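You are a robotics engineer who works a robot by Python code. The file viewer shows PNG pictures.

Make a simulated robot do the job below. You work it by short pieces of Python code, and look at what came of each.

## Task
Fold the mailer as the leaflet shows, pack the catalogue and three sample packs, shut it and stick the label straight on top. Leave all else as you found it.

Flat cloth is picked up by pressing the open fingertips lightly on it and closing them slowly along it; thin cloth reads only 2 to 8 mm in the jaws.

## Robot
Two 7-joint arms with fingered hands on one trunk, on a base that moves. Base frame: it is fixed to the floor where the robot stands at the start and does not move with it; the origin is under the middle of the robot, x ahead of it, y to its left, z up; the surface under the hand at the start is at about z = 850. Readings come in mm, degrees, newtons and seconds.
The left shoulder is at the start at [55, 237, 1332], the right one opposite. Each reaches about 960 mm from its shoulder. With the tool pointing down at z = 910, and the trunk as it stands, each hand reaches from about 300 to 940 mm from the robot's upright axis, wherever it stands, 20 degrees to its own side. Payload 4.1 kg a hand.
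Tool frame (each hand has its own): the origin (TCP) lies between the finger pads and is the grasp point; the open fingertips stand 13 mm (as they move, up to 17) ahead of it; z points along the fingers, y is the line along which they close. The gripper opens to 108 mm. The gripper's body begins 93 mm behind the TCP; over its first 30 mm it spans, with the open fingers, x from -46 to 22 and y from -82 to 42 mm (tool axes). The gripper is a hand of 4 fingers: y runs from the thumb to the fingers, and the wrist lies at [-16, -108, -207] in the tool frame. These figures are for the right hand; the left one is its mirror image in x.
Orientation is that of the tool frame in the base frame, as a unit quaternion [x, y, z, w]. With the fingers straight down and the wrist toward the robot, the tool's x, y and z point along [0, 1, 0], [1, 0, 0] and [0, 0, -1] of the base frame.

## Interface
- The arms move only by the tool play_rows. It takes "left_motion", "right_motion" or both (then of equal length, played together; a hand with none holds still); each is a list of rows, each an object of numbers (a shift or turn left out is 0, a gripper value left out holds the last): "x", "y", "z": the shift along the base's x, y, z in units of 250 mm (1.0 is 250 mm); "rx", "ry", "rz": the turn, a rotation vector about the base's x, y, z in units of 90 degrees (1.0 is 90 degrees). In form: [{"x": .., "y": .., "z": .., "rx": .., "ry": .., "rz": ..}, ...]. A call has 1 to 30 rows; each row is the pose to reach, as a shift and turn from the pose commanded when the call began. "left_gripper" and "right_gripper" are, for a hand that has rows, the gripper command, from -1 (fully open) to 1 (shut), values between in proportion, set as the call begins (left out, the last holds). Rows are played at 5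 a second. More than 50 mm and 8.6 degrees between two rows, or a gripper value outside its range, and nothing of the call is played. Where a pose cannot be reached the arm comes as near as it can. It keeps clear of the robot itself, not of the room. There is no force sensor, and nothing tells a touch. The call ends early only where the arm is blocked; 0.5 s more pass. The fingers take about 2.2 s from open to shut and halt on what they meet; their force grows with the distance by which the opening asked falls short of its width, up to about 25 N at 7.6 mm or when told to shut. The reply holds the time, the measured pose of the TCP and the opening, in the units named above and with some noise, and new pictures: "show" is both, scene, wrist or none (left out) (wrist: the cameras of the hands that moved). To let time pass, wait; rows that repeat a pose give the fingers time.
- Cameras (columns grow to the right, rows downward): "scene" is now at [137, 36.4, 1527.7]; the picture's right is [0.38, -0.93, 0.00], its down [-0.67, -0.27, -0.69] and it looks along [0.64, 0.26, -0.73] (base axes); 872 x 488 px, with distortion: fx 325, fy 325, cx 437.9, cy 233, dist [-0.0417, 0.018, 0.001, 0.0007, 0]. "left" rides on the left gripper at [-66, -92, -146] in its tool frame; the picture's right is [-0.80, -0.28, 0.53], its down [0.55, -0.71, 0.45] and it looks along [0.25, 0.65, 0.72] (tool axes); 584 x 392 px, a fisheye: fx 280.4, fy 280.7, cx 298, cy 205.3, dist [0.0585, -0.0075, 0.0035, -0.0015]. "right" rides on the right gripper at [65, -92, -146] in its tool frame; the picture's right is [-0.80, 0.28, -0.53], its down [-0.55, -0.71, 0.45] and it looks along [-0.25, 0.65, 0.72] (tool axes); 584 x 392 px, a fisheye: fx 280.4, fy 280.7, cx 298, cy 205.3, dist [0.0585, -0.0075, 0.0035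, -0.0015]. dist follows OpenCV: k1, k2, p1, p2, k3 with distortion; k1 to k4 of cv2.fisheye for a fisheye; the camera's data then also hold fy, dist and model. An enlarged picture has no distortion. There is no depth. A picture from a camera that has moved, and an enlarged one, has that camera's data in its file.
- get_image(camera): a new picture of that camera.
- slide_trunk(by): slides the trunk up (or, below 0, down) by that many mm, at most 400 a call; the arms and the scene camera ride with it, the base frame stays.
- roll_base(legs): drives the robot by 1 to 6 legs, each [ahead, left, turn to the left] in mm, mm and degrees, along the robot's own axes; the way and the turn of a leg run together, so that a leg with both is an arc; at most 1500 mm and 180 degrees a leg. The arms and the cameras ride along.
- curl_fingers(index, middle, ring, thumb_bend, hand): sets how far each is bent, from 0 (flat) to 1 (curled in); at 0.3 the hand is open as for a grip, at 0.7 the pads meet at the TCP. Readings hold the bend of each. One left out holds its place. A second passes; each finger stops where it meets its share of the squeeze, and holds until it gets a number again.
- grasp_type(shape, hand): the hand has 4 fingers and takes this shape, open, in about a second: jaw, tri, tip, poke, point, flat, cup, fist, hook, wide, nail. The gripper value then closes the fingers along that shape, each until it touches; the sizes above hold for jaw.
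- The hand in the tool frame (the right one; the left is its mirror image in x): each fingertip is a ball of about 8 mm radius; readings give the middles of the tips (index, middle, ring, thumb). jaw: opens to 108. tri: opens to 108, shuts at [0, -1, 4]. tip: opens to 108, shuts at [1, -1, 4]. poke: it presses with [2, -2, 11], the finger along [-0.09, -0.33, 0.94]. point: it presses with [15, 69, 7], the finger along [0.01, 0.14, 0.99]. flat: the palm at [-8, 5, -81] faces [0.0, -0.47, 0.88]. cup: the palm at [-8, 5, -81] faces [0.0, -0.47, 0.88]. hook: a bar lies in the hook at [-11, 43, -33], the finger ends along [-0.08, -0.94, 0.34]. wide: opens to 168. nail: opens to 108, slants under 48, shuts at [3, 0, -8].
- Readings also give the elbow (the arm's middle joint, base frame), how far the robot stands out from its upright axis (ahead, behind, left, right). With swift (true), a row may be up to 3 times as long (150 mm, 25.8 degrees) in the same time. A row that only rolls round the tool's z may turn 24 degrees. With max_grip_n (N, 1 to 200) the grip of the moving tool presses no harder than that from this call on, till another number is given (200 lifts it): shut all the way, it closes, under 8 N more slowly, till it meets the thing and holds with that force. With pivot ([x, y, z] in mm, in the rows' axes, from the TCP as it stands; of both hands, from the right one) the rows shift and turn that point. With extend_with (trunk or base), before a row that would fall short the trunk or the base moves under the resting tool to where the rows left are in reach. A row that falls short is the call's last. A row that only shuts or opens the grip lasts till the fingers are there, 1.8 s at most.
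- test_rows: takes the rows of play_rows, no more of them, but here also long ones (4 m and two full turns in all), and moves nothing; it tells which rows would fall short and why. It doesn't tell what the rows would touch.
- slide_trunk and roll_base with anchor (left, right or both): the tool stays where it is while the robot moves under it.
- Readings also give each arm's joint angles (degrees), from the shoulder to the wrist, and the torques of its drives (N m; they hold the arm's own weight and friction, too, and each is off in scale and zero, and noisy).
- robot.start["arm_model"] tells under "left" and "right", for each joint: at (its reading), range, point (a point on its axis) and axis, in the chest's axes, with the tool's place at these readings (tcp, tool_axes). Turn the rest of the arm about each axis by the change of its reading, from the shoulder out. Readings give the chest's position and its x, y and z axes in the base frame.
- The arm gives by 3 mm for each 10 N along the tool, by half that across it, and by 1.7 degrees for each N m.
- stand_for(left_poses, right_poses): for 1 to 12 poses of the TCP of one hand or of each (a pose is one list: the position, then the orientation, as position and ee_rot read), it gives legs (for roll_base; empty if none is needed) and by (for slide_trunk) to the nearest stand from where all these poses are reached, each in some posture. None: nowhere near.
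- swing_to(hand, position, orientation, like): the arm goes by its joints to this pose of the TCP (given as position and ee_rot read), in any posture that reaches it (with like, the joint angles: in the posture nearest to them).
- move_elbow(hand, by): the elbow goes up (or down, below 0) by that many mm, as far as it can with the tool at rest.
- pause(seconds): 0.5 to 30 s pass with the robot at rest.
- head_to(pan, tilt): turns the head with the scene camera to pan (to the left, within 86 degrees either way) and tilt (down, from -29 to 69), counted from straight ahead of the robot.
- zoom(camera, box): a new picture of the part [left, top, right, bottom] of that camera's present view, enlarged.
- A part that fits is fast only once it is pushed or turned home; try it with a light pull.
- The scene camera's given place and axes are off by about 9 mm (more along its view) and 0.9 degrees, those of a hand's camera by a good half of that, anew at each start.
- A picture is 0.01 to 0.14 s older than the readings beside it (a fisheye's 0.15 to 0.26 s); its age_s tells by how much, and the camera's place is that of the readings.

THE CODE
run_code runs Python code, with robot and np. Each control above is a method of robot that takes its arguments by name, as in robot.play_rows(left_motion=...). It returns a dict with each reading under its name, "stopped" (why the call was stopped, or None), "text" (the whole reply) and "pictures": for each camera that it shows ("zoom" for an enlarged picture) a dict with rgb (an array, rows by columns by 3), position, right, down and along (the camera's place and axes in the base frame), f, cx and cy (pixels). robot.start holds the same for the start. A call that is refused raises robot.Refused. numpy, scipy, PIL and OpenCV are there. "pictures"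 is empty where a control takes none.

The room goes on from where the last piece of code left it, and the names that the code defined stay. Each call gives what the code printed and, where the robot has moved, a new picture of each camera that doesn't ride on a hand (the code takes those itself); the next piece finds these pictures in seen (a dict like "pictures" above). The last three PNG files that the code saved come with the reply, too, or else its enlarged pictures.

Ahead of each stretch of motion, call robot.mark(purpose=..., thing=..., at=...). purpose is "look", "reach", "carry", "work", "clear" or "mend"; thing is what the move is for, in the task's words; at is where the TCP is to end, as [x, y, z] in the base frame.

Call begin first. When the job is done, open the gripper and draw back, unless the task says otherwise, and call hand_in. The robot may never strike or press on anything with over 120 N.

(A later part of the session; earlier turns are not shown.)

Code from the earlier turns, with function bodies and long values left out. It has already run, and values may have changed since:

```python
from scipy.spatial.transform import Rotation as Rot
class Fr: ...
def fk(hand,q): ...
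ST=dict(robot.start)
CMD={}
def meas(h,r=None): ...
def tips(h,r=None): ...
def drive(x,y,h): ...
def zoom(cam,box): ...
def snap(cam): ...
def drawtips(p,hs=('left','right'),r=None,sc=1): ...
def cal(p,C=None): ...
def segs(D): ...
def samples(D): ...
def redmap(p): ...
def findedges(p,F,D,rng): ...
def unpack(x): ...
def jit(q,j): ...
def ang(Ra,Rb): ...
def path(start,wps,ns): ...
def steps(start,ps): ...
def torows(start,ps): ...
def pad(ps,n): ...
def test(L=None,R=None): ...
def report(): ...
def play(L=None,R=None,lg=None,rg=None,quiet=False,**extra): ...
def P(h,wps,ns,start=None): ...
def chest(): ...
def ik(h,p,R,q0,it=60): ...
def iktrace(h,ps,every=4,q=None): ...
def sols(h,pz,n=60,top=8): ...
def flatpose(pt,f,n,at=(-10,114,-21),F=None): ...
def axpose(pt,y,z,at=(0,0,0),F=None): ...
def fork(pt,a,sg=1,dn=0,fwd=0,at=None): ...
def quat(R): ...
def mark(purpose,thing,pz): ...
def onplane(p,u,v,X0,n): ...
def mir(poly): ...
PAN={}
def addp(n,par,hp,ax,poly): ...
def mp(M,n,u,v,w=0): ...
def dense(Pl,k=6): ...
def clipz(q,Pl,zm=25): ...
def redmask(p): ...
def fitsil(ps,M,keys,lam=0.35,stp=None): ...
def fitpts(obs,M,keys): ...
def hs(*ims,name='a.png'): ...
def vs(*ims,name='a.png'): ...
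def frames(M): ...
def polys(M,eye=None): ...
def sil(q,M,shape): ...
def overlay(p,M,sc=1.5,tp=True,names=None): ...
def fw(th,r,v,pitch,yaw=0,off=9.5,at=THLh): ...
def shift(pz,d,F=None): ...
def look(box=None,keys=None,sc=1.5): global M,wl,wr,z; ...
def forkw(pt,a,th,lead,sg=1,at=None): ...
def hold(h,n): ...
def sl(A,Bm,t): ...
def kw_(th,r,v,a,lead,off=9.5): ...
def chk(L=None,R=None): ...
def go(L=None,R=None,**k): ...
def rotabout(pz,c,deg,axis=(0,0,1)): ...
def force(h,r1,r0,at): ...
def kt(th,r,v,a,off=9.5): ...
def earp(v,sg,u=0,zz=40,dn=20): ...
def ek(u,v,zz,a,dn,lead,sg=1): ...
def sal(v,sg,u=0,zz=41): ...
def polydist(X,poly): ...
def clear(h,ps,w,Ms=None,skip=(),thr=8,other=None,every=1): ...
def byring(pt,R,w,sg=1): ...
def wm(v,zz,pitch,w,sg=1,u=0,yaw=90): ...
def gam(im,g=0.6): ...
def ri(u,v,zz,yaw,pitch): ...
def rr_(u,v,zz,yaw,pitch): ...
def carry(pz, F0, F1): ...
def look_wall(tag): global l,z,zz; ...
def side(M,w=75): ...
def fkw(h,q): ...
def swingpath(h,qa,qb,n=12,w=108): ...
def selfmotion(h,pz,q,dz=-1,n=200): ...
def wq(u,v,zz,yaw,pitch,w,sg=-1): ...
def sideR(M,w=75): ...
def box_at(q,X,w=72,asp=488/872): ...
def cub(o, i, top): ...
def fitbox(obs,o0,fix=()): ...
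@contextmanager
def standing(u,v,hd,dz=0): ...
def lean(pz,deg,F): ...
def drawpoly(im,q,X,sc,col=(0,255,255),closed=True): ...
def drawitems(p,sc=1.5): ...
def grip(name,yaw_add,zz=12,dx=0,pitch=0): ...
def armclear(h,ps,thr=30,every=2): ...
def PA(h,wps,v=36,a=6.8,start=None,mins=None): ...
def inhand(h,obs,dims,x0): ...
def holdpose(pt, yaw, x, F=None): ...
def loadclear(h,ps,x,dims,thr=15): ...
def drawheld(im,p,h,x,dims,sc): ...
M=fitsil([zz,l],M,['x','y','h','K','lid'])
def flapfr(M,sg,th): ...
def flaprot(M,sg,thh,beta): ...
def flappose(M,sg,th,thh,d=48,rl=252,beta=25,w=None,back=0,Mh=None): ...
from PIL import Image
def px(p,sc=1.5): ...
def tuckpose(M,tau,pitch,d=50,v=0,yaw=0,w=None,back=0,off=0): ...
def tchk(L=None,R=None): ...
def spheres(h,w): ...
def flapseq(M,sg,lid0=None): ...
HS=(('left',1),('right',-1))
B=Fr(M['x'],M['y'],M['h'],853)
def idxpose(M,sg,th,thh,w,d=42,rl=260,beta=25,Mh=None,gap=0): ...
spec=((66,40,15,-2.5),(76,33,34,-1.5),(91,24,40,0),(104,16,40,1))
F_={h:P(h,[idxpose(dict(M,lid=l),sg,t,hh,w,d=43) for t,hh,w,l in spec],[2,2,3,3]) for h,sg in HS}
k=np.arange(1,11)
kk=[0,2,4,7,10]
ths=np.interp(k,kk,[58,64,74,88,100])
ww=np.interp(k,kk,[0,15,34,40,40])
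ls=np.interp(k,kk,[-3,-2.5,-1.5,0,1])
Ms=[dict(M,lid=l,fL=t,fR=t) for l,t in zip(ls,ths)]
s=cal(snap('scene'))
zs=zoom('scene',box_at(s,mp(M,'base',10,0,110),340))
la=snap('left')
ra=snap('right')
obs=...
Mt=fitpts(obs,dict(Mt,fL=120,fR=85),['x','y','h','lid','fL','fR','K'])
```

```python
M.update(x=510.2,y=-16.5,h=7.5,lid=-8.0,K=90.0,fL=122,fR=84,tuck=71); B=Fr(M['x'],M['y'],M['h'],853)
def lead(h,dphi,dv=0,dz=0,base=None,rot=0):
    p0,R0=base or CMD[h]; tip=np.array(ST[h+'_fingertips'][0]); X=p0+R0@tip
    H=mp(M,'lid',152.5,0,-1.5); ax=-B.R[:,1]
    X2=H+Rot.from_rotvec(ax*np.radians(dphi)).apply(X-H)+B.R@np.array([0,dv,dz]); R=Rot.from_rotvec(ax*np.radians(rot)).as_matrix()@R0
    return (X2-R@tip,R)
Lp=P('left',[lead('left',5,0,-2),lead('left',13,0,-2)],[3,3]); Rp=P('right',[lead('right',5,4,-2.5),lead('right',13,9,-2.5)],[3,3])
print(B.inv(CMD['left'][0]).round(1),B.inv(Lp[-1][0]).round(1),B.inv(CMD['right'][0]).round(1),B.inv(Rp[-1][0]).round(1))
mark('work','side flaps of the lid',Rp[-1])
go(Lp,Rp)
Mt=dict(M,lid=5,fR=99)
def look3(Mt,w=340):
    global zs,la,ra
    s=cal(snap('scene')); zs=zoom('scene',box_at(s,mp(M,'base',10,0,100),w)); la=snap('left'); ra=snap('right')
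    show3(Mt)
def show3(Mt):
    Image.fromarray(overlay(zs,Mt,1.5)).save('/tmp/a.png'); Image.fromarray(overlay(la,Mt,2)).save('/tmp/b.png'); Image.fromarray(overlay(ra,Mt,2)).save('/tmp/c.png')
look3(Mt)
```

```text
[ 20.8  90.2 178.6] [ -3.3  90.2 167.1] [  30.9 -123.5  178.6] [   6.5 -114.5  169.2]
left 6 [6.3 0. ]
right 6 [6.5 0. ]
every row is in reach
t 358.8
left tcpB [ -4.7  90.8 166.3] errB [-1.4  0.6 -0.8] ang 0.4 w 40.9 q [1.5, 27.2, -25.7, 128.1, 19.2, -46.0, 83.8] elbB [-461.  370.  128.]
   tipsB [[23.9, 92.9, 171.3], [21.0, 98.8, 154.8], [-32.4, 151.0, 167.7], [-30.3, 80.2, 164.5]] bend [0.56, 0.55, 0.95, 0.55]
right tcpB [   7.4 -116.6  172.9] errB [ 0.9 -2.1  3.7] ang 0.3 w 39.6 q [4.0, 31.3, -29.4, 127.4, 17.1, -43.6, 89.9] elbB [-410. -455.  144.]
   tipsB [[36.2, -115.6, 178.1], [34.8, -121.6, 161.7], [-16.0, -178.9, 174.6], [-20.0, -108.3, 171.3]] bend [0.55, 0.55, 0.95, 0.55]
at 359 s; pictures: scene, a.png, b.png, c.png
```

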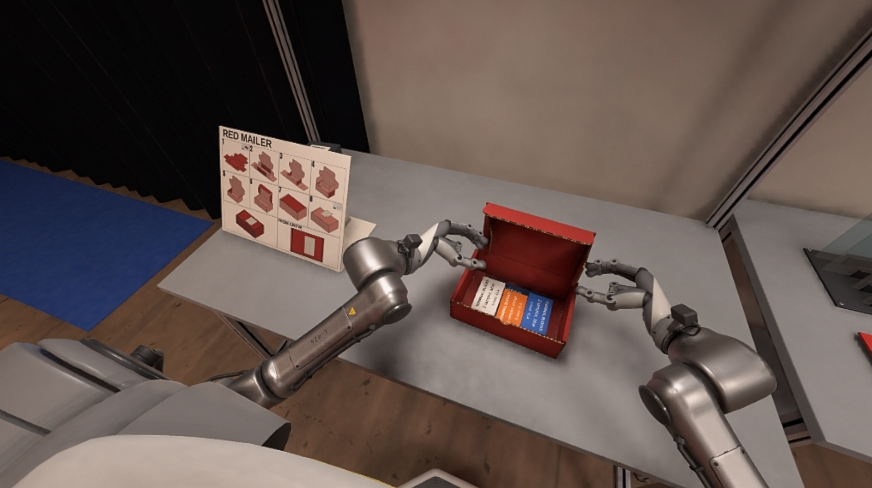

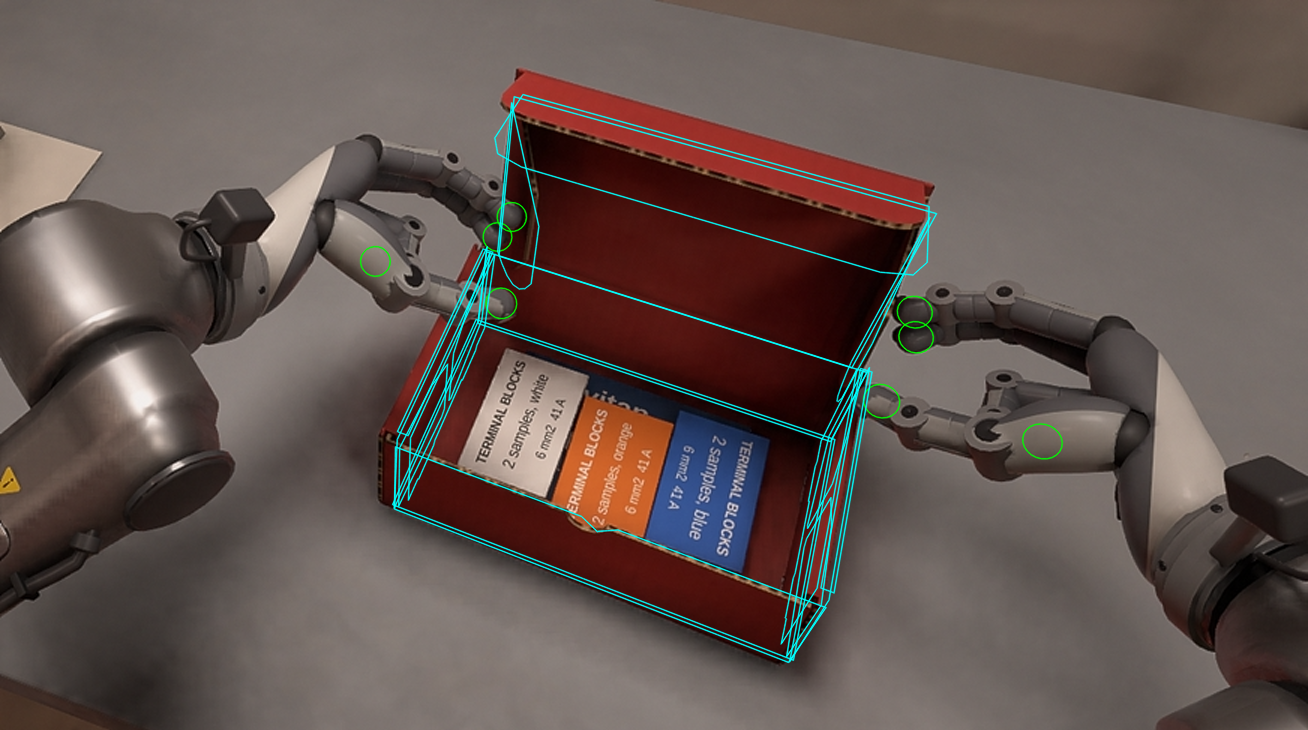

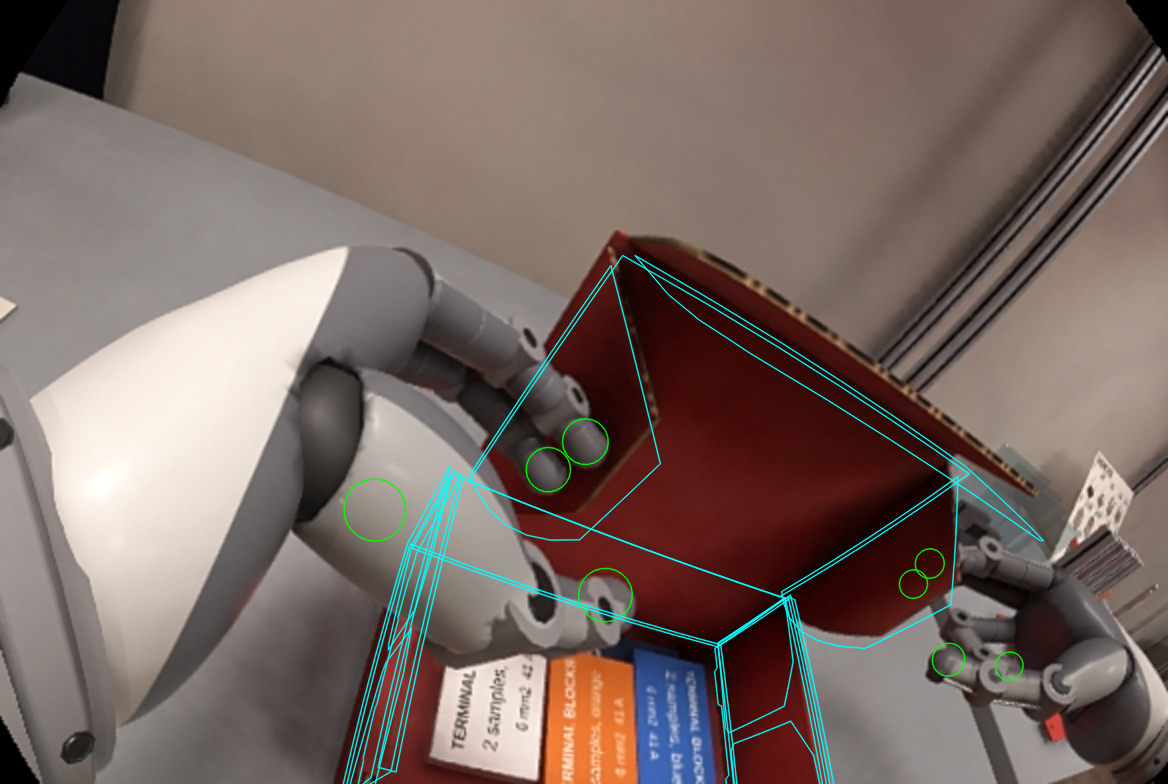

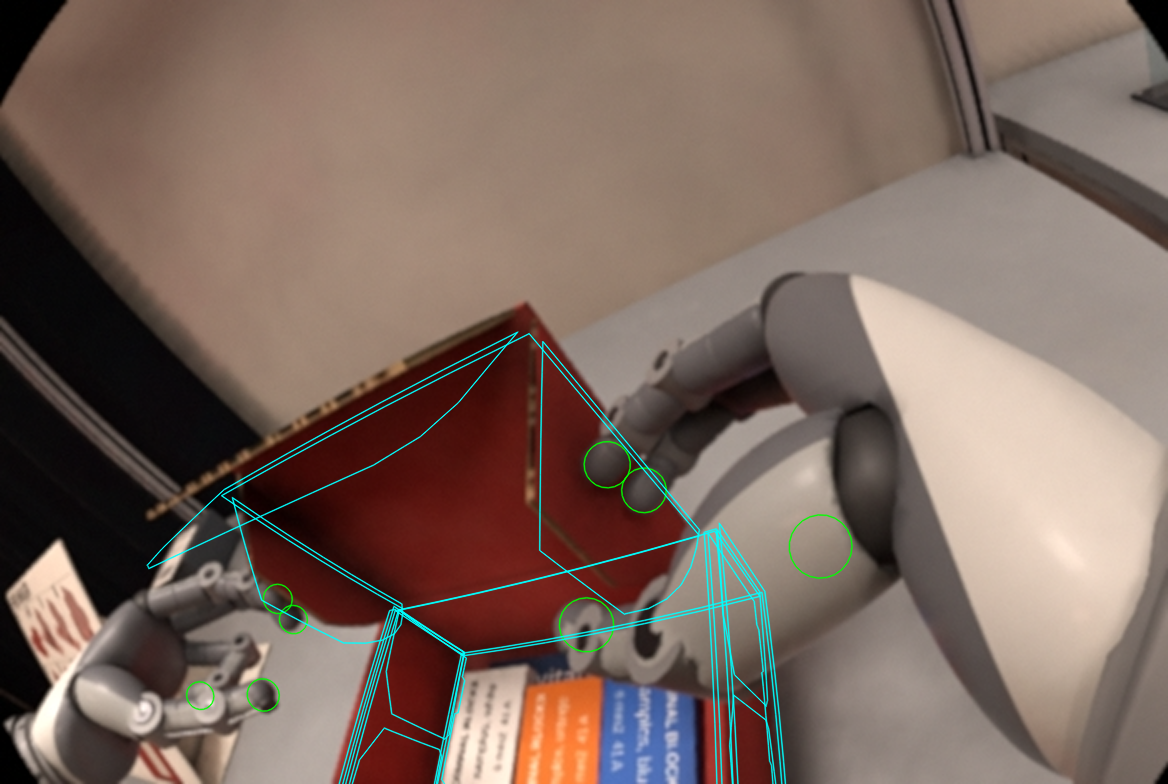

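```python
obs=[(zs,1.5,'lid',(302,109,0),(518,72)),(zs,1.5,'lid',(302,-109,0),(933,188)),(la,2,'lid',(302,109,0),(621,236)),(ra,2,'lid',(302,-109,0),(524,305)),
     (la,2,'fL',(272,177,-1.5),(657,421)),(ra,2,'fR',(272,-177,-1.5),(530,500)),(zs,1.5,'fL',(272,177,-1.5),(536,190)),(la,2,'fR',(218,-177,-1.5),(876,634)),
     (zs,1.5,'oL',(-77.5,118,-3),(379,501)),(zs,1.5,'oR',(-77.5,-118,-3),(781,661)),(zs,1.5,'oL',(-77.5,197.5,-3),(380,435))]
Mt=fitpts(obs,dict(Mt,fL=120,fR=95),['x','y','h','lid','fL','fR','K'])
Mt2=fitpts(obs,Mt,['x','y','z','ry','rx','h','lid','fL','fR','K'])
Mt3=fitsil([zs],Mt,['x','y','h','lid','tuck'])
print(B.inv(np.array([Mt['x'],Mt['y'],853])))
for h,sg in HS:
    R,t=frames(Mt)['fL' if sg>0 else 'fR']; print(h,((tips(h)-t)@R).round(1).tolist())
show3(Mt)
```

```text
{'x': 509.0, 'y': -11.8, 'h': 6.7, 'lid': -1.4, 'fL': 119.4, 'fR': 93.7, 'K': 89.5} [ 0.2 -0.  -0.6 -0.1 -2.8 -2.8  1.   2.3 -0.7 -2.8 -0.2  0.9  0.8  2.7
  0.7 -0.6  1.3  0.8  1.   1.9  1.7 -1.5]
{'x': 510.0, 'y': -10.5, 'z': 852.9, 'ry': -1.1, 'rx': 0.6, 'h': 7.2, 'lid': -2.6, 'fL': 118.6, 'fR': 94.1, 'K': 89.9} [ 0.1 -0.4 -0.1  0.1 -1.1 -3.7  1.1  2.1  0.4 -2.6  0.   1.   0.   3.
  0.5 -0.6  0.8  0.6  0.1  0.5  1.5 -0.2]
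{'x': 507.9, 'y': -12.1, 'h': 6.9, 'lid': -1.5, 'tuck': 74.1} 0.1304
[-0.58934158  4.78388416  0.        ]
left [[247.6, 168.7, -11.5], [231.0, 167.9, -17.8], [242.1, 190.1, -89.5], [239.0, 222.1, -26.2]]
right [[254.8, -150.3, -15.1], [238.4, -150.7, -21.1], [249.6, -197.2, -82.2], [246.2, -206.6, -12.2]]
at 359 s; pictures: a.png, b.png, c.png
```

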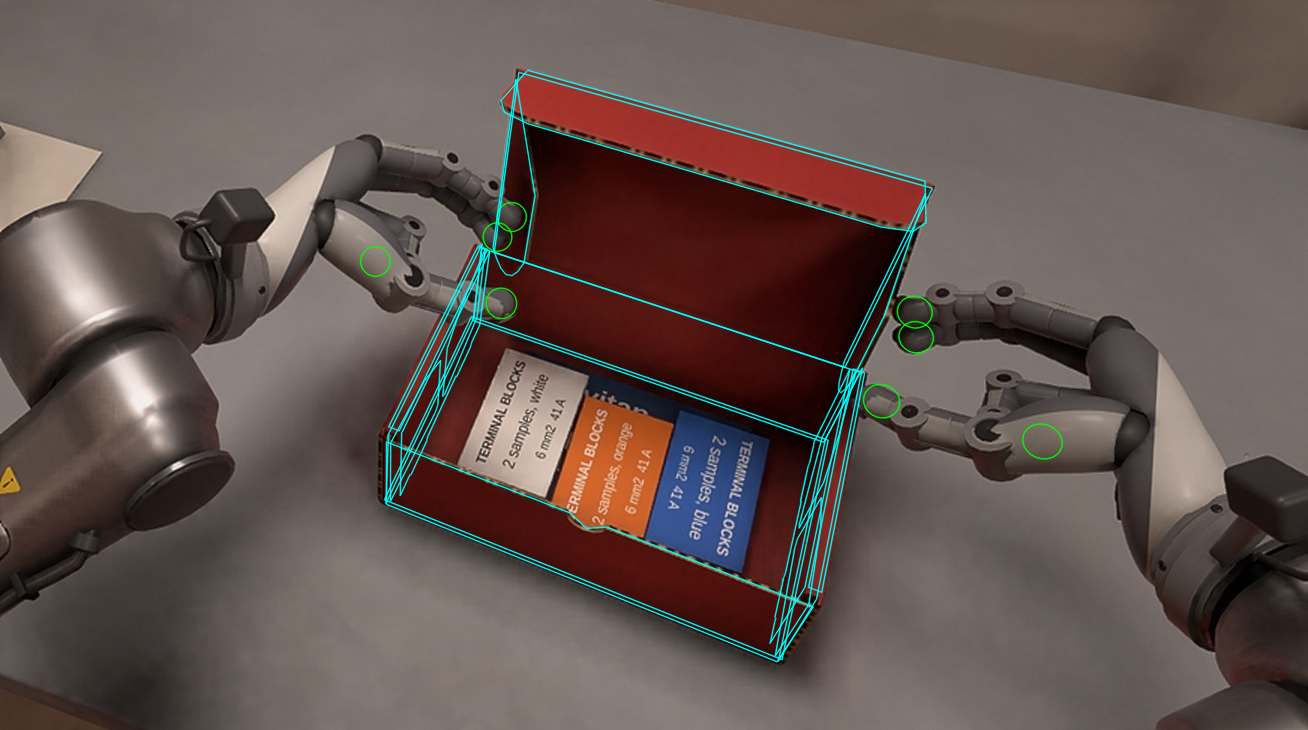

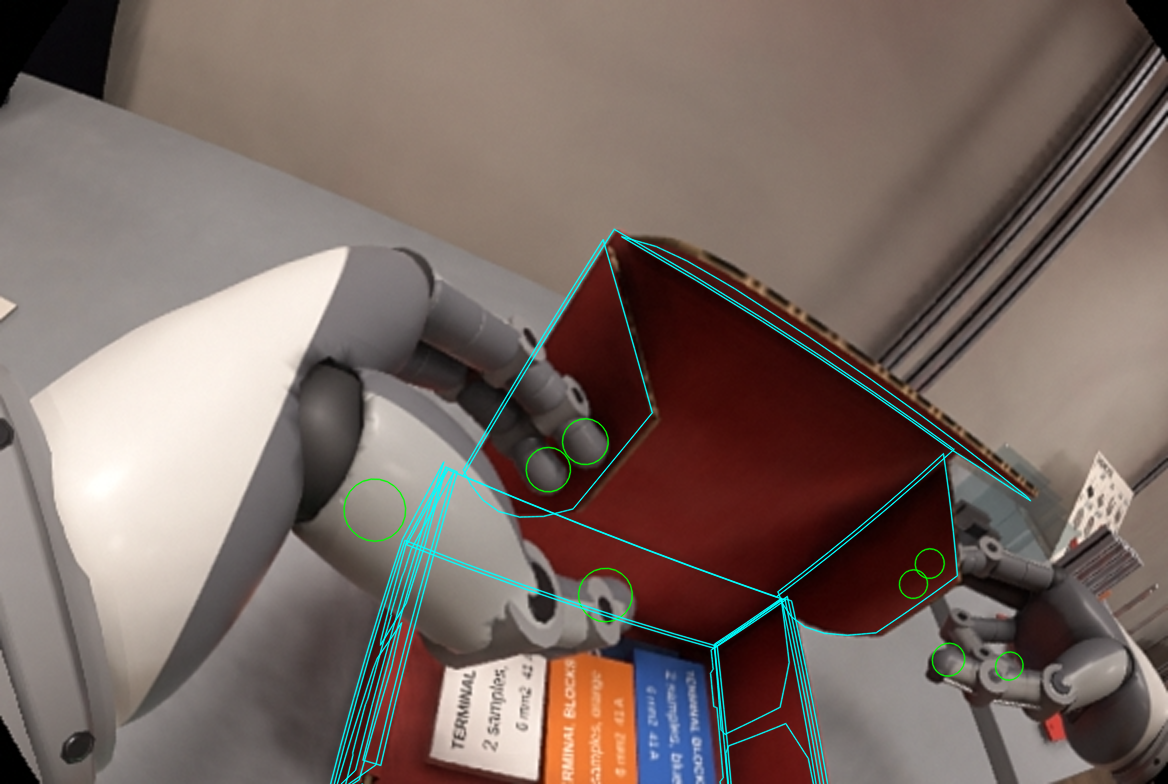

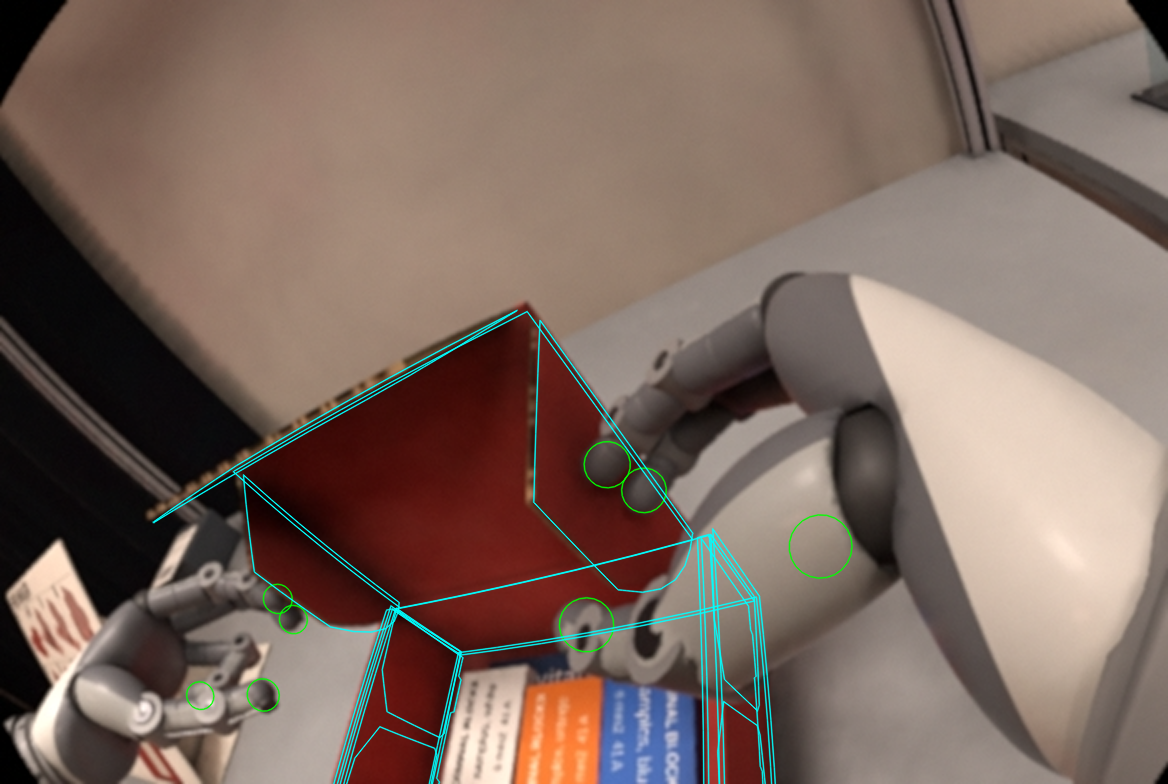

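```python
M.update(x=508.8,y=-12.2,h=6.9,lid=-1.0,K=89.0,fL=119,fR=92,tuck=72); B=Fr(M['x'],M['y'],M['h'],853)
def thpose(M,sg,ev_,ein_,thh=-20,w=44,rl=262,beta=25,roll=0):
    R,t=frames(M)['lid']; er,ev,ein=R.T
    c=mp(M,'lid',rl,sg*109,-1.5)+sg*ev*ev_+ein*ein_; Rt=Rot.from_rotvec(-ev*np.radians(roll)).as_matrix()@flaprot(M,sg,thh,beta)
    return (c-Rt@np.array([sg*3.0,-(w/2+8),2.7]),Rt)
for h,sg in HS: print(ST[h+'_fingertips'])
Mr=dict(M,fL=76,fR=55)
out={}
for (h,sg),e1,e2 in zip(HS,(28,52),(36,56)):
    out[h]=PA(h,[thpose(M,sg,e1,95,-3,rl=250),thpose(M,sg,e2+4,62,-15,rl=258),thpose(M,sg,e2,40)],v=22,a=5,mins=[4,2,2])
    print(h,len(out[h])); clear(h,out[h],44,Ms=Mr,thr=9); iktrace(h,out[h],4)
    # later: in and lead
    fin=thpose(M,sg,-4,40); ld=[thpose(dict(M,lid=l),sg,-6,46,roll=-r) for l,r in((15,2),(33,6),(52,12))]
    ps=PA(h,[fin]+ld,start=out[h][-1]); q=ST[h+'_joint angles']
    for p_,R_ in out[h]: q,_,_=ik(h,p_,R_,q)
    iktrace(h,ps,3,q)
    for pz,l in zip([fin]+ld,(-1,15,33,52)): clear(h,[pz],44,Ms=dict(M,lid=l,fL=109,fR=109),thr=12)
    print(tchk(**{h[0].upper():out[h]+ps}))
```

```text
[[-8.6, 27.5, 4.0], [9.1, 27.3, 5.3], [27.5, -6.6, -60.0], [1.8, -27.6, 2.7]]
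[[8.8, 27.5, 4.3], [-8.6, 28.1, 5.8], [-27.0, -8.2, -60.3], [-1.6, -28.5, 2.5]]
left 10
   left fL 0:midD-6 1:idxD-9 2:midT-7 3:idxT-6 4:idxT+0 5:idxT+3 6:idxT+6 7:idxT+7 8:idxT+5 9:idxT+8
   left lid 8:idxT+6 9:idxT+8
3 [ 14.  53. -32. 120.  62. -27.  66.] 0.0 elb [-399.  489.  249.] wr [-100.  321.  252.]
7 [ 30.  55. -34. 101. 113. -40.  21.] 0.0 elb [-318.  488.  298.] wr [ -3. 358. 260.]
9 [ 35.  51. -33.  92. 117. -49.  15.] 0.0 elb [-286.  465.  294.] wr [ 38. 356. 262.]
2 [ 35.  49. -36.  98. 111. -42.  19.] 0.0 elb [-283.  458.  287.] wr [ 27. 313. 259.]
5 [ 25.  50. -32. 107. 109. -34.   5.] 0.0 elb [-336.  470.  259.] wr [-31. 313. 234.]
8 [ 14.  44. -24. 109. 111. -34. -20.] 0.0 elb [-391.  451.  209.] wr [-77. 313. 184.]
9 [ 11.  41. -21. 109. 113. -37. -31.] 0.0 elb [-409.  437.  191.] wr [-90. 313. 163.]
   left lid 0:idxT+5
   left fL 0:thT+0
   left lid 0:idxT-1
   left fL 0:thT+0
   left lid 0:idxT+0
   left fL 0:thT+0
   left lid 0:midT-1
   left fL 0:thT+0
every row is in reach
right 9
   right fR 0:idxD-6 1:idxT-8 2:idxT+0 3:idxT+5 4:idxT+8
3 [ 15.  54. -37. 122.  51. -25.  77.] 0.0 elb [-346. -575.  252.] wr [ -79. -360.  254.]
7 [ 36.  60. -46. 106. 112. -27.  27.] 0.0 elb [-252. -574.  331.] wr [  21. -378.  261.]
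8 [ 37.  58. -44. 102. 115. -32.  23.] 0.0 elb [-243. -563.  324.] wr [  38. -376.  262.]
2 [ 42.  56. -55. 107. 102. -20.  35.] 0.0 elb [-219. -547.  330.] wr [  25. -315.  259.]
5 [ 35.  57. -58. 116.  76.  -7.  41.] 0.0 elb [-254. -564.  310.] wr [ -31. -313.  234.]
8 [ 25.  54. -57. 117.  61.   2.  31.] 0.0 elb [-299. -562.  265.] wr [ -77. -314.  184.]
9 [ 23.  54. -59. 116.  58.   7.  27.] 0.0 elb [-307. -562.  258.] wr [ -90. -314.  163.]
   right lid 0:idxT+5
   right fR 0:thT+0
   right lid 0:idxT-1
   right fR 0:thT+0
   right lid 0:idxT+0
   right fR 0:thT+0
   right lid 0:midT-1
   right fR 0:thT+0
every row is in reach
at 359 s; pictures: scene
```

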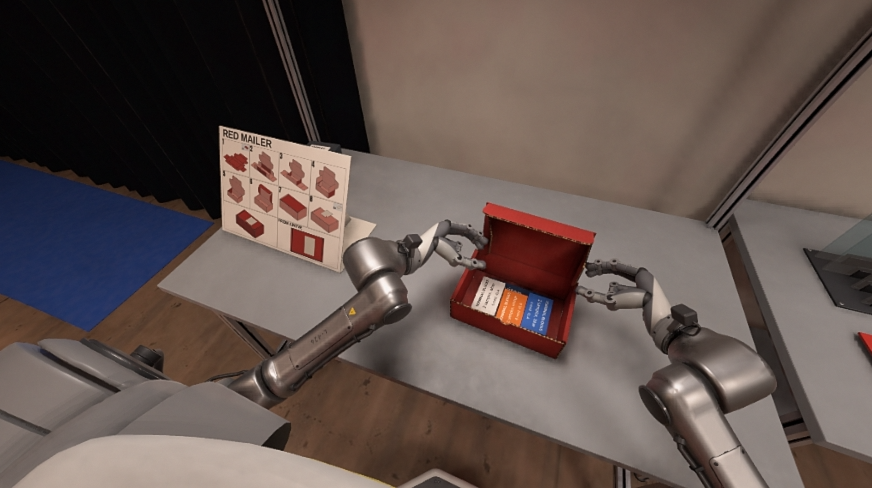

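```python
for (h,sg),e1,e2 in zip(HS,(38,58),(42,58)):
    out[h]=P(h,[thpose(M,sg,e1,96,-1,rl=250),thpose(M,sg,e2+4,62,-14,rl=258),thpose(M,sg,e2,40)],[5,3,2])
    clear(h,out[h],44,Ms=Mr,thr=9); armclear(h,out[h],thr=45,every=1); clear(h,out[h],44,skip=list(PAN),thr=45)
```

```text
left fL 0:midD-8 1:idxD-6 2:idxT-6 3:idxT+6
  arm left 7:leaflet+42 8:leaflet+29 9:leaflet+25 [ 35.  51. -32.  92. 117. -49.  15.] 0.0
   left leaflet 7:wrist+39 8:wrist+27 9:wrist+22
   right fR 0:idxD-7 1:idxT-8 2:idxT-1 3:idxT+7
  arm right  [ 37.  58. -44. 102. 116. -31.  22.] 0.0
at 359 s; pictures: none, as the robot has not moved
```

```python
def cp(M,sg,ev_,ein_,thh=-13,rl=262,beta=35,roll=0,w=44): return thpose(M,sg,ev_,ein_,thh,w,rl,beta,roll)
for (h,sg),e1,e2 in zip(HS,(36,58),(38,58)):
    out[h]=P(h,[cp(M,sg,e1,96,2,rl=250,beta=30),cp(M,sg,e2+3,62,-9,rl=258,beta=34),cp(M,sg,e2,40)],[5,3,2])
    clear(h,out[h],44,Ms=Mr,thr=9); armclear(h,out[h],thr=70,every=1); clear(h,out[h],44,skip=list(PAN),thr=70)
    fin=cp(M,sg,-4,40); ld=[cp(dict(M,lid=l),sg,-6,48,roll=-r) for l,r in((15,2),(33,6),(52,12))]
    ps=PA(h,[fin]+ld,start=out[h][-1]); q=ST[h+'_joint angles']
    for p_,R_ in out[h]: q,_,_=ik(h,p_,R_,q)
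    iktrace(h,ps,3,q)
    for pz,l in zip([fin]+ld,(-1,15,33,52)): clear(h,[pz],44,Ms=dict(M,lid=l,fL=109,fR=109),thr=12)
    print(tchk(**{h[0].upper():out[h]+ps}))
```

```text
left fL 0:midD-8 1:midT-7 2:idxT-5 3:idxT+7
  arm left 8:leaflet+69 9:leaflet+63 [ 34.  56. -38. 104.  96. -39.  34.] 0.0
   left leaflet 8:wrist+66 9:wrist+60
2 [ 35.  54. -42. 109.  84. -34.  42.] 0.0 elb [-295.  476.  301.] wr [ -3. 295. 292.]
5 [ 23.  55. -40. 118.  69. -22.  38.] 0.0 elb [-354.  488.  271.] wr [-70. 295. 257.]
8 [ 15.  54. -44. 119.  64.  -5.  23.] 0.0 elb [-397.  491.  252.] wr [-121.  295.  194.]
9 [ 16.  56. -50. 118.  63.   4.  17.] 0.0 elb [-399.  495.  258.] wr [-134.  295.  168.]
   left lid 0:idxT+7
   left fL 0:thT+0
   left lid 0:idxT-1
   left fL 0:thT+0
   left lid 0:idxT+0
   left fL 0:thT+0
   left lid 0:midT-1
   left fL 0:thT+0
every row is in reach
   right fR 0:idxD-7 1:idxT-8 2:idxT+0
  arm right  [ 35.  60. -47. 113.  78. -28.  55.] 0.0
2 [ 34.  52. -47. 115.  58. -31.  68.] 0.0 elb [-247. -540.  284.] wr [  -5. -297.  292.]
5 [ 21.  47. -43. 120.  36. -25.  65.] 0.0 elb [-310. -537.  228.] wr [ -70. -295.  257.]
8 [  9.  42. -42. 119.  21. -12.  54.] 0.0 elb [-378. -517.  180.] wr [-121. -295.  194.]
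9 [  6.  40. -42. 116.  17.  -6.  49.] 0.0 elb [-398. -509.  168.] wr [-134. -295.  169.]
   right lid 0:idxT+7
   right fR 0:thT+0
   right lid 0:idxT-1
   right fR 0:thT+0
   right lid 0:idxT+0
   right fR 0:thT+0
   right lid 0:midT-1
   right fR 0:thT+0
every row is in reach
at 359 s; pictures: scene
```

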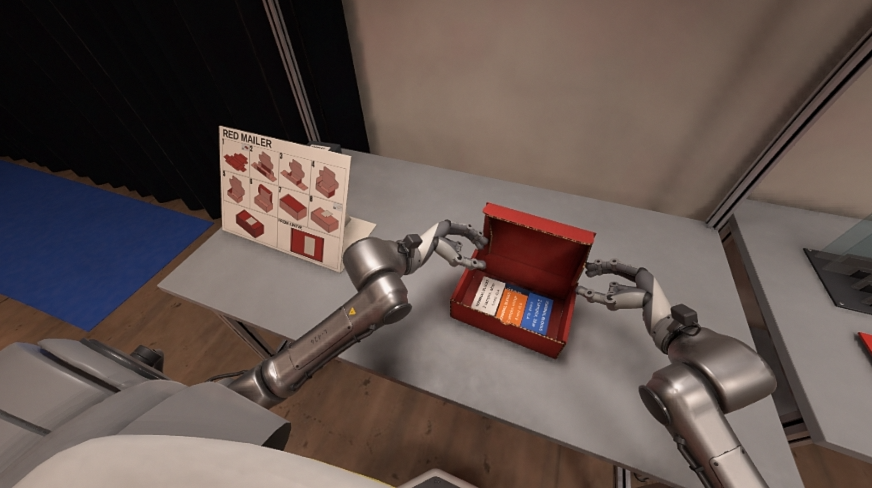

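```python
mark('mend','side flaps of the lid',out['right'][-1])
go(out['left'],out['right'],lg=1-2*45/108,rg=1-2*45/108)
look3(dict(M,fL=82,fR=60))
```

```text
left 10 [17.   4.2]
right 10 [13.6  4.4]
every row is in reach
t 362.0
left tcpB [ 68.2 140.3 185.5] errB [-3.  -0.4 -2.8] ang 0.1 w 44.5 q [33.3, 55.7, -36.7, 105.9, 93.6, -39.7, 35.8] elbB [-305.  490.  306.]
   tipsB [[96.2, 124.6, 189.6], [98.3, 135.9, 174.2], [76.7, 205.1, 197.1], [38.0, 146.8, 182.0]] bend [0.54, 0.53, 0.95, 0.53]
right tcpB [  70.6 -161.8  188.7] errB [-0.6 -1.1  0.4] ang 0.5 w 46.0 q [34.4, 61.0, -46.9, 113.7, 77.7, -27.1, 55.6] elbB [-260. -576.  331.]
   tipsB [[98.3, -147.6, 192.3], [99.4, -157.1, 178.5], [77.2, -227.0, 200.6], [40.8, -167.9, 185.0]] bend [0.53, 0.54, 0.95, 0.53]
at 362 s; pictures: scene, a.png, b.png, c.png
```

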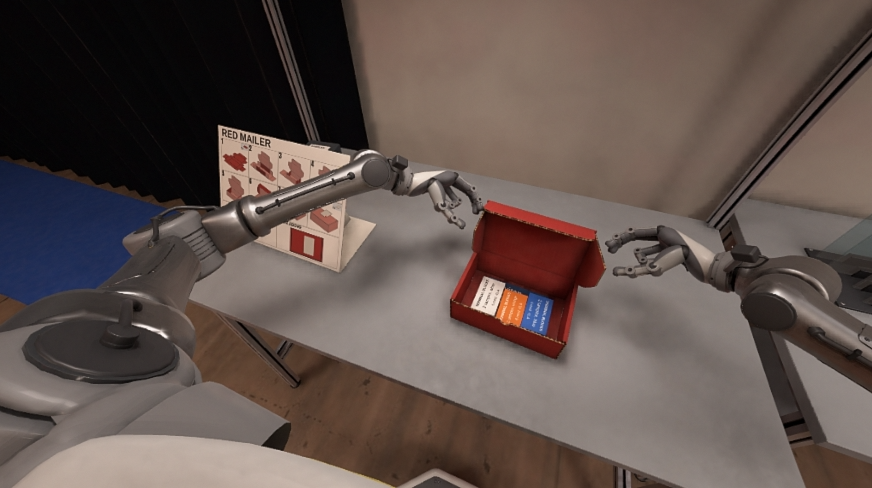

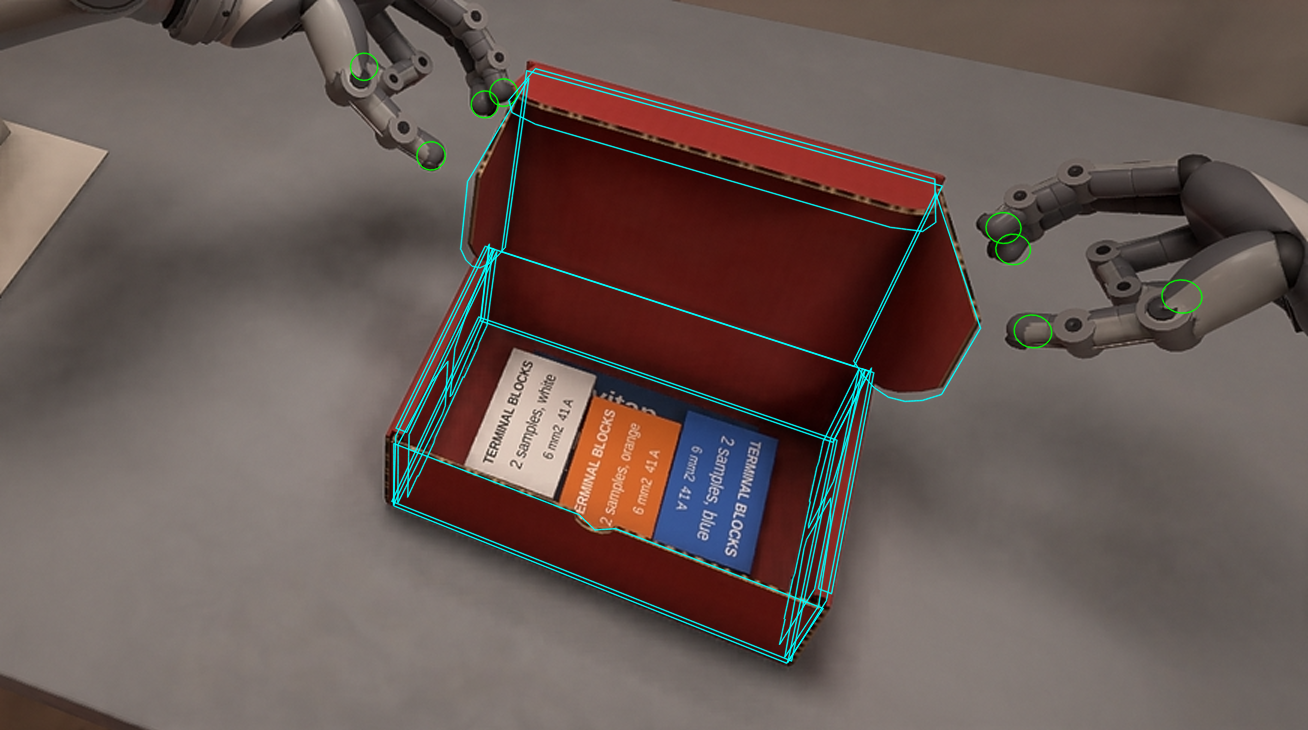

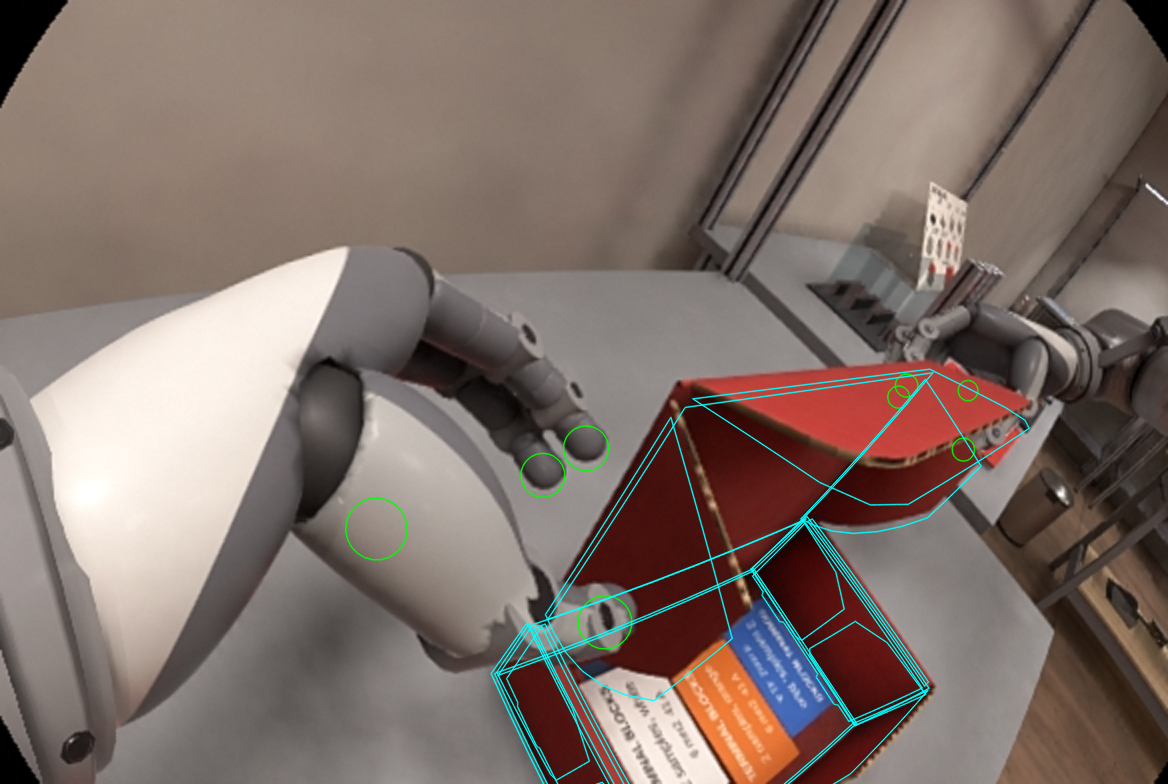

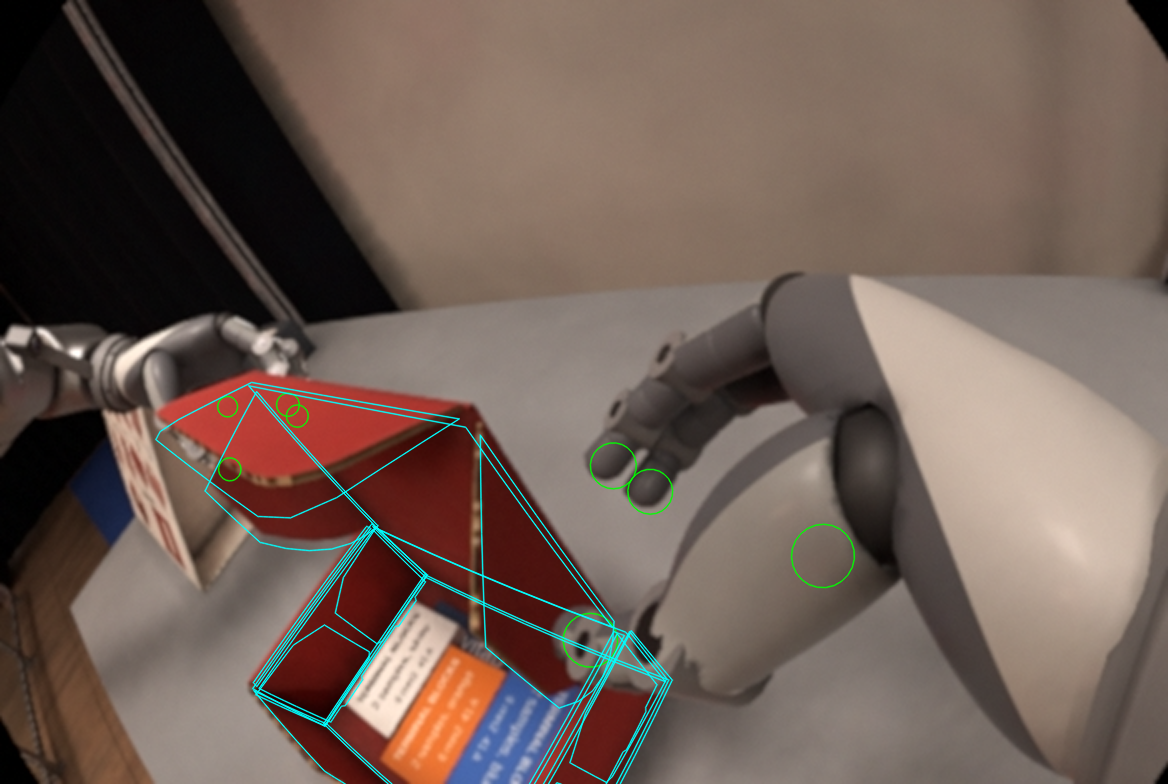

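```python
obs=[(zs,1.5,'lid',(302,109,-1.5),(529,64)),(zs,1.5,'lid',(302,-109,-1.5),(944,178)),(la,2,'lid',(302,109,-1.5),(678,384)),(ra,2,'lid',(302,-109,-1.5),(473,408)),
     (la,2,'fL',(272,177,-1.5),(747,604)),(ra,2,'fR',(272,-177,-1.5),(473,628)),(zs,1.5,'fL',(272,177,-1.5),(478,178)),(zs,1.5,'fR',(272,-177,-1.5),(978,322)),(zs,1.5,'fR',(218,-177,-1.5),(942,386)),
     (zs,1.5,'oL',(-77.5,118,-3),(386,501)),(zs,1.5,'oR',(-77.5,-118,-3),(791,663)),(zs,1.5,'oL',(-77.5,197.5,-3),(387,437)),(zs,1.5,'oR',(-77.5,-197.5,-3),(829,609)),
     (la,2,'tuck',(371,93,-1.5),(872,462)),(ra,2,'tuck',(371,-93,-1.5),(268,483))]
Mt=fitpts(obs,dict(M,fL=88,fR=63),['x','y','h','lid','fL','fR','K','tuck'])
Mt3=fitsil([zs],Mt,['x','y','h','lid','tuck'])
show3(Mt)
```

```text
{'x': 507.8, 'y': -11.5, 'h': 6.5, 'lid': -1.4, 'fL': 88.8, 'fR': 62.1, 'K': 87.5, 'tuck': 66.2} [ 0.8 -1.3 -0.8 -0.5 -2.5  1.9  1.2  1.8 -0.5  2.4  1.2  1.7  1.7 -1.5
  0.5 -1.6 -1.3  1.2  0.2  1.4 -1.2  2.7  0.6 -2.1 -0.1 -2.5  2.7  0.3
  2.6 -0.4]
{'x': 507.6, 'y': -11.9, 'h': 6.7, 'lid': -1.3, 'tuck': 70.7} 0.1053
at 362 s; pictures: a.png, b.png, c.png
```

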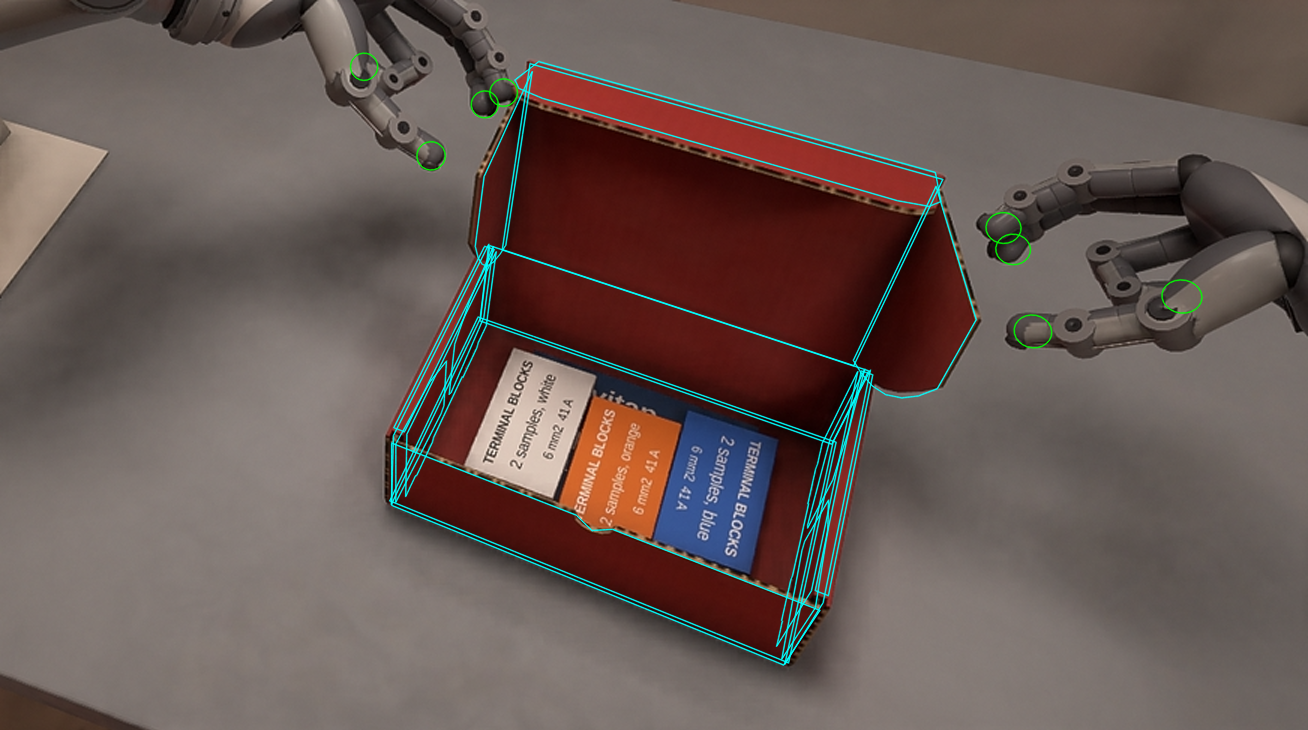

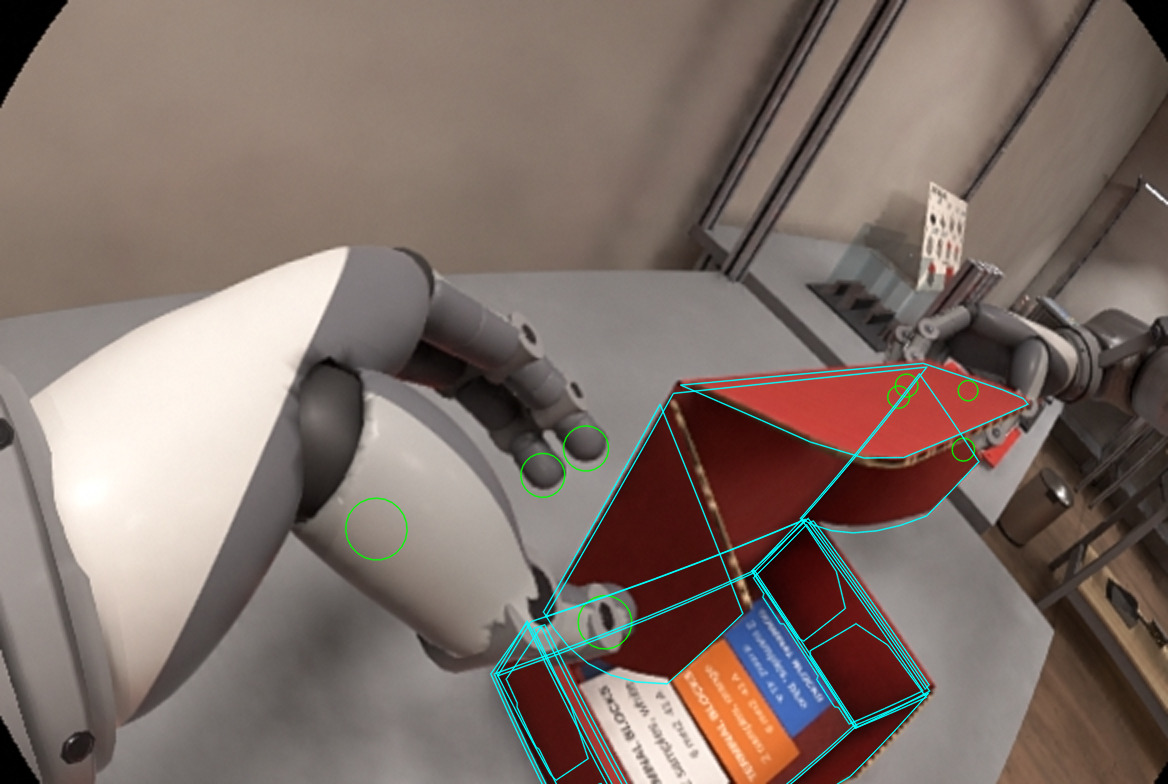

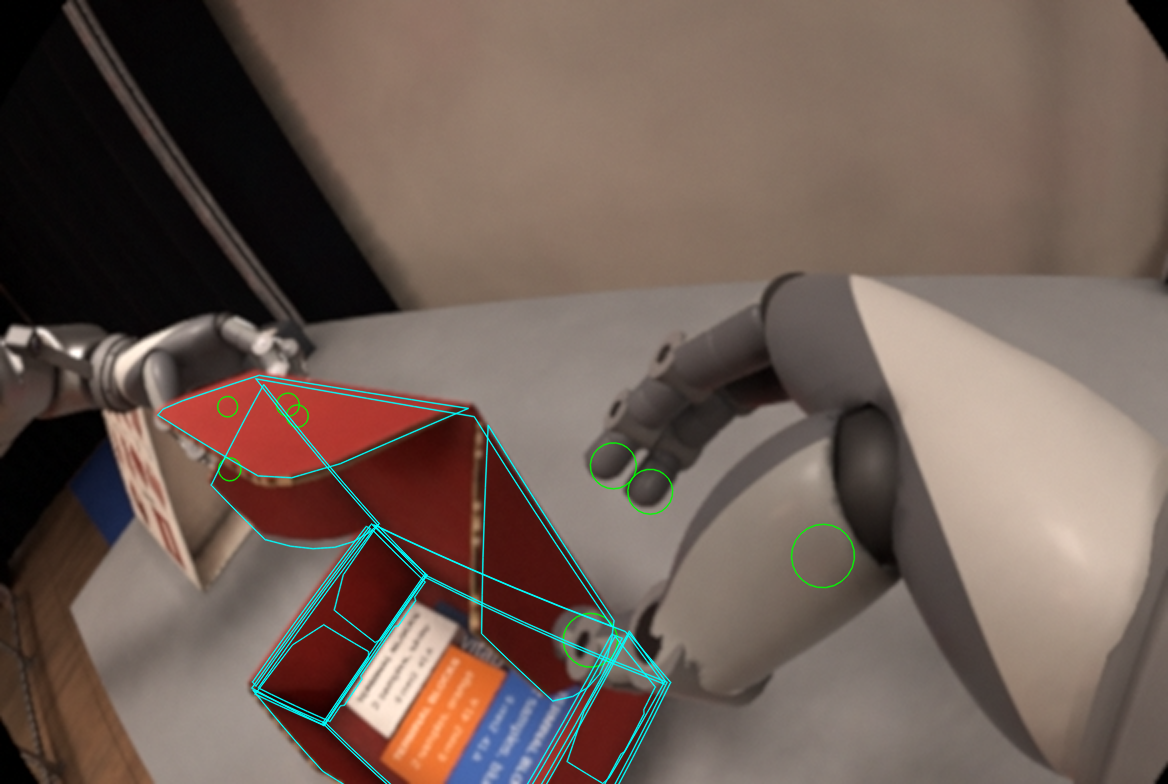

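```python
M.update(x=507.7,y=-11.7,h=6.6,lid=-1.4,K=87.5,fL=89,fR=62,tuck=68); B=Fr(M['x'],M['y'],M['h'],853)
Lp=P('left',[cp(M,1,13,38),cp(M,1,-5,38),cp(M,1,-6,39)],[3,4,3]); Rp=P('right',[cp(M,-1,36,42),cp(M,-1,4,42),cp(M,-1,-12,42)],[3,4,3])
clear('left',Lp,45,skip=('fL',),thr=9); clear('right',Rp,45,skip=('fR',),thr=9)
mark('work','side flaps of the lid',Rp[-1])
go(Lp,Rp)
look3(dict(M,fL=110,fR=115))
```

```text
left lid 0:idxT+8 1:idxT+8 8:idxT+9 9:idxT+9
   right lid 3:idxT+7 4:idxT+6 5:idxT+6 6:idxT+6 7:idxT+6 8:idxT+6 9:idxT+6
left 10 [10.2  0.9]
right 10 [8.5 0.9]
every row is in reach
t 364.4
left tcpB [ 77.6  96.2 187.4] errB [-0.3 -0.5 -0.9] ang 0.3 w 45.4 q [36.4, 51.9, -40.4, 106.4, 86.2, -39.6, 44.2] elbB [-283.  469.  300.]
   tipsB [[105.8, 80.6, 190.6], [107.4, 91.9, 175.2], [86.2, 161.0, 198.8], [46.8, 102.0, 185.2]] bend [0.54, 0.53, 0.95, 0.53]
right tcpB [ 76.5 -91.1 188.3] errB [ 1.6 -0.4 -0.2] ang 0.1 w 46.1 q [36.5, 51.4, -47.9, 113.3, 62.8, -33.4, 69.1] elbB [-226. -531.  294.]
   tipsB [[104.3, -76.6, 190.9], [105.0, -86.2, 177.2], [84.0, -156.2, 200.3], [45.9, -97.3, 185.6]] bend [0.53, 0.54, 0.95, 0.53]
at 364 s; pictures: scene, a.png, b.png, c.png
```

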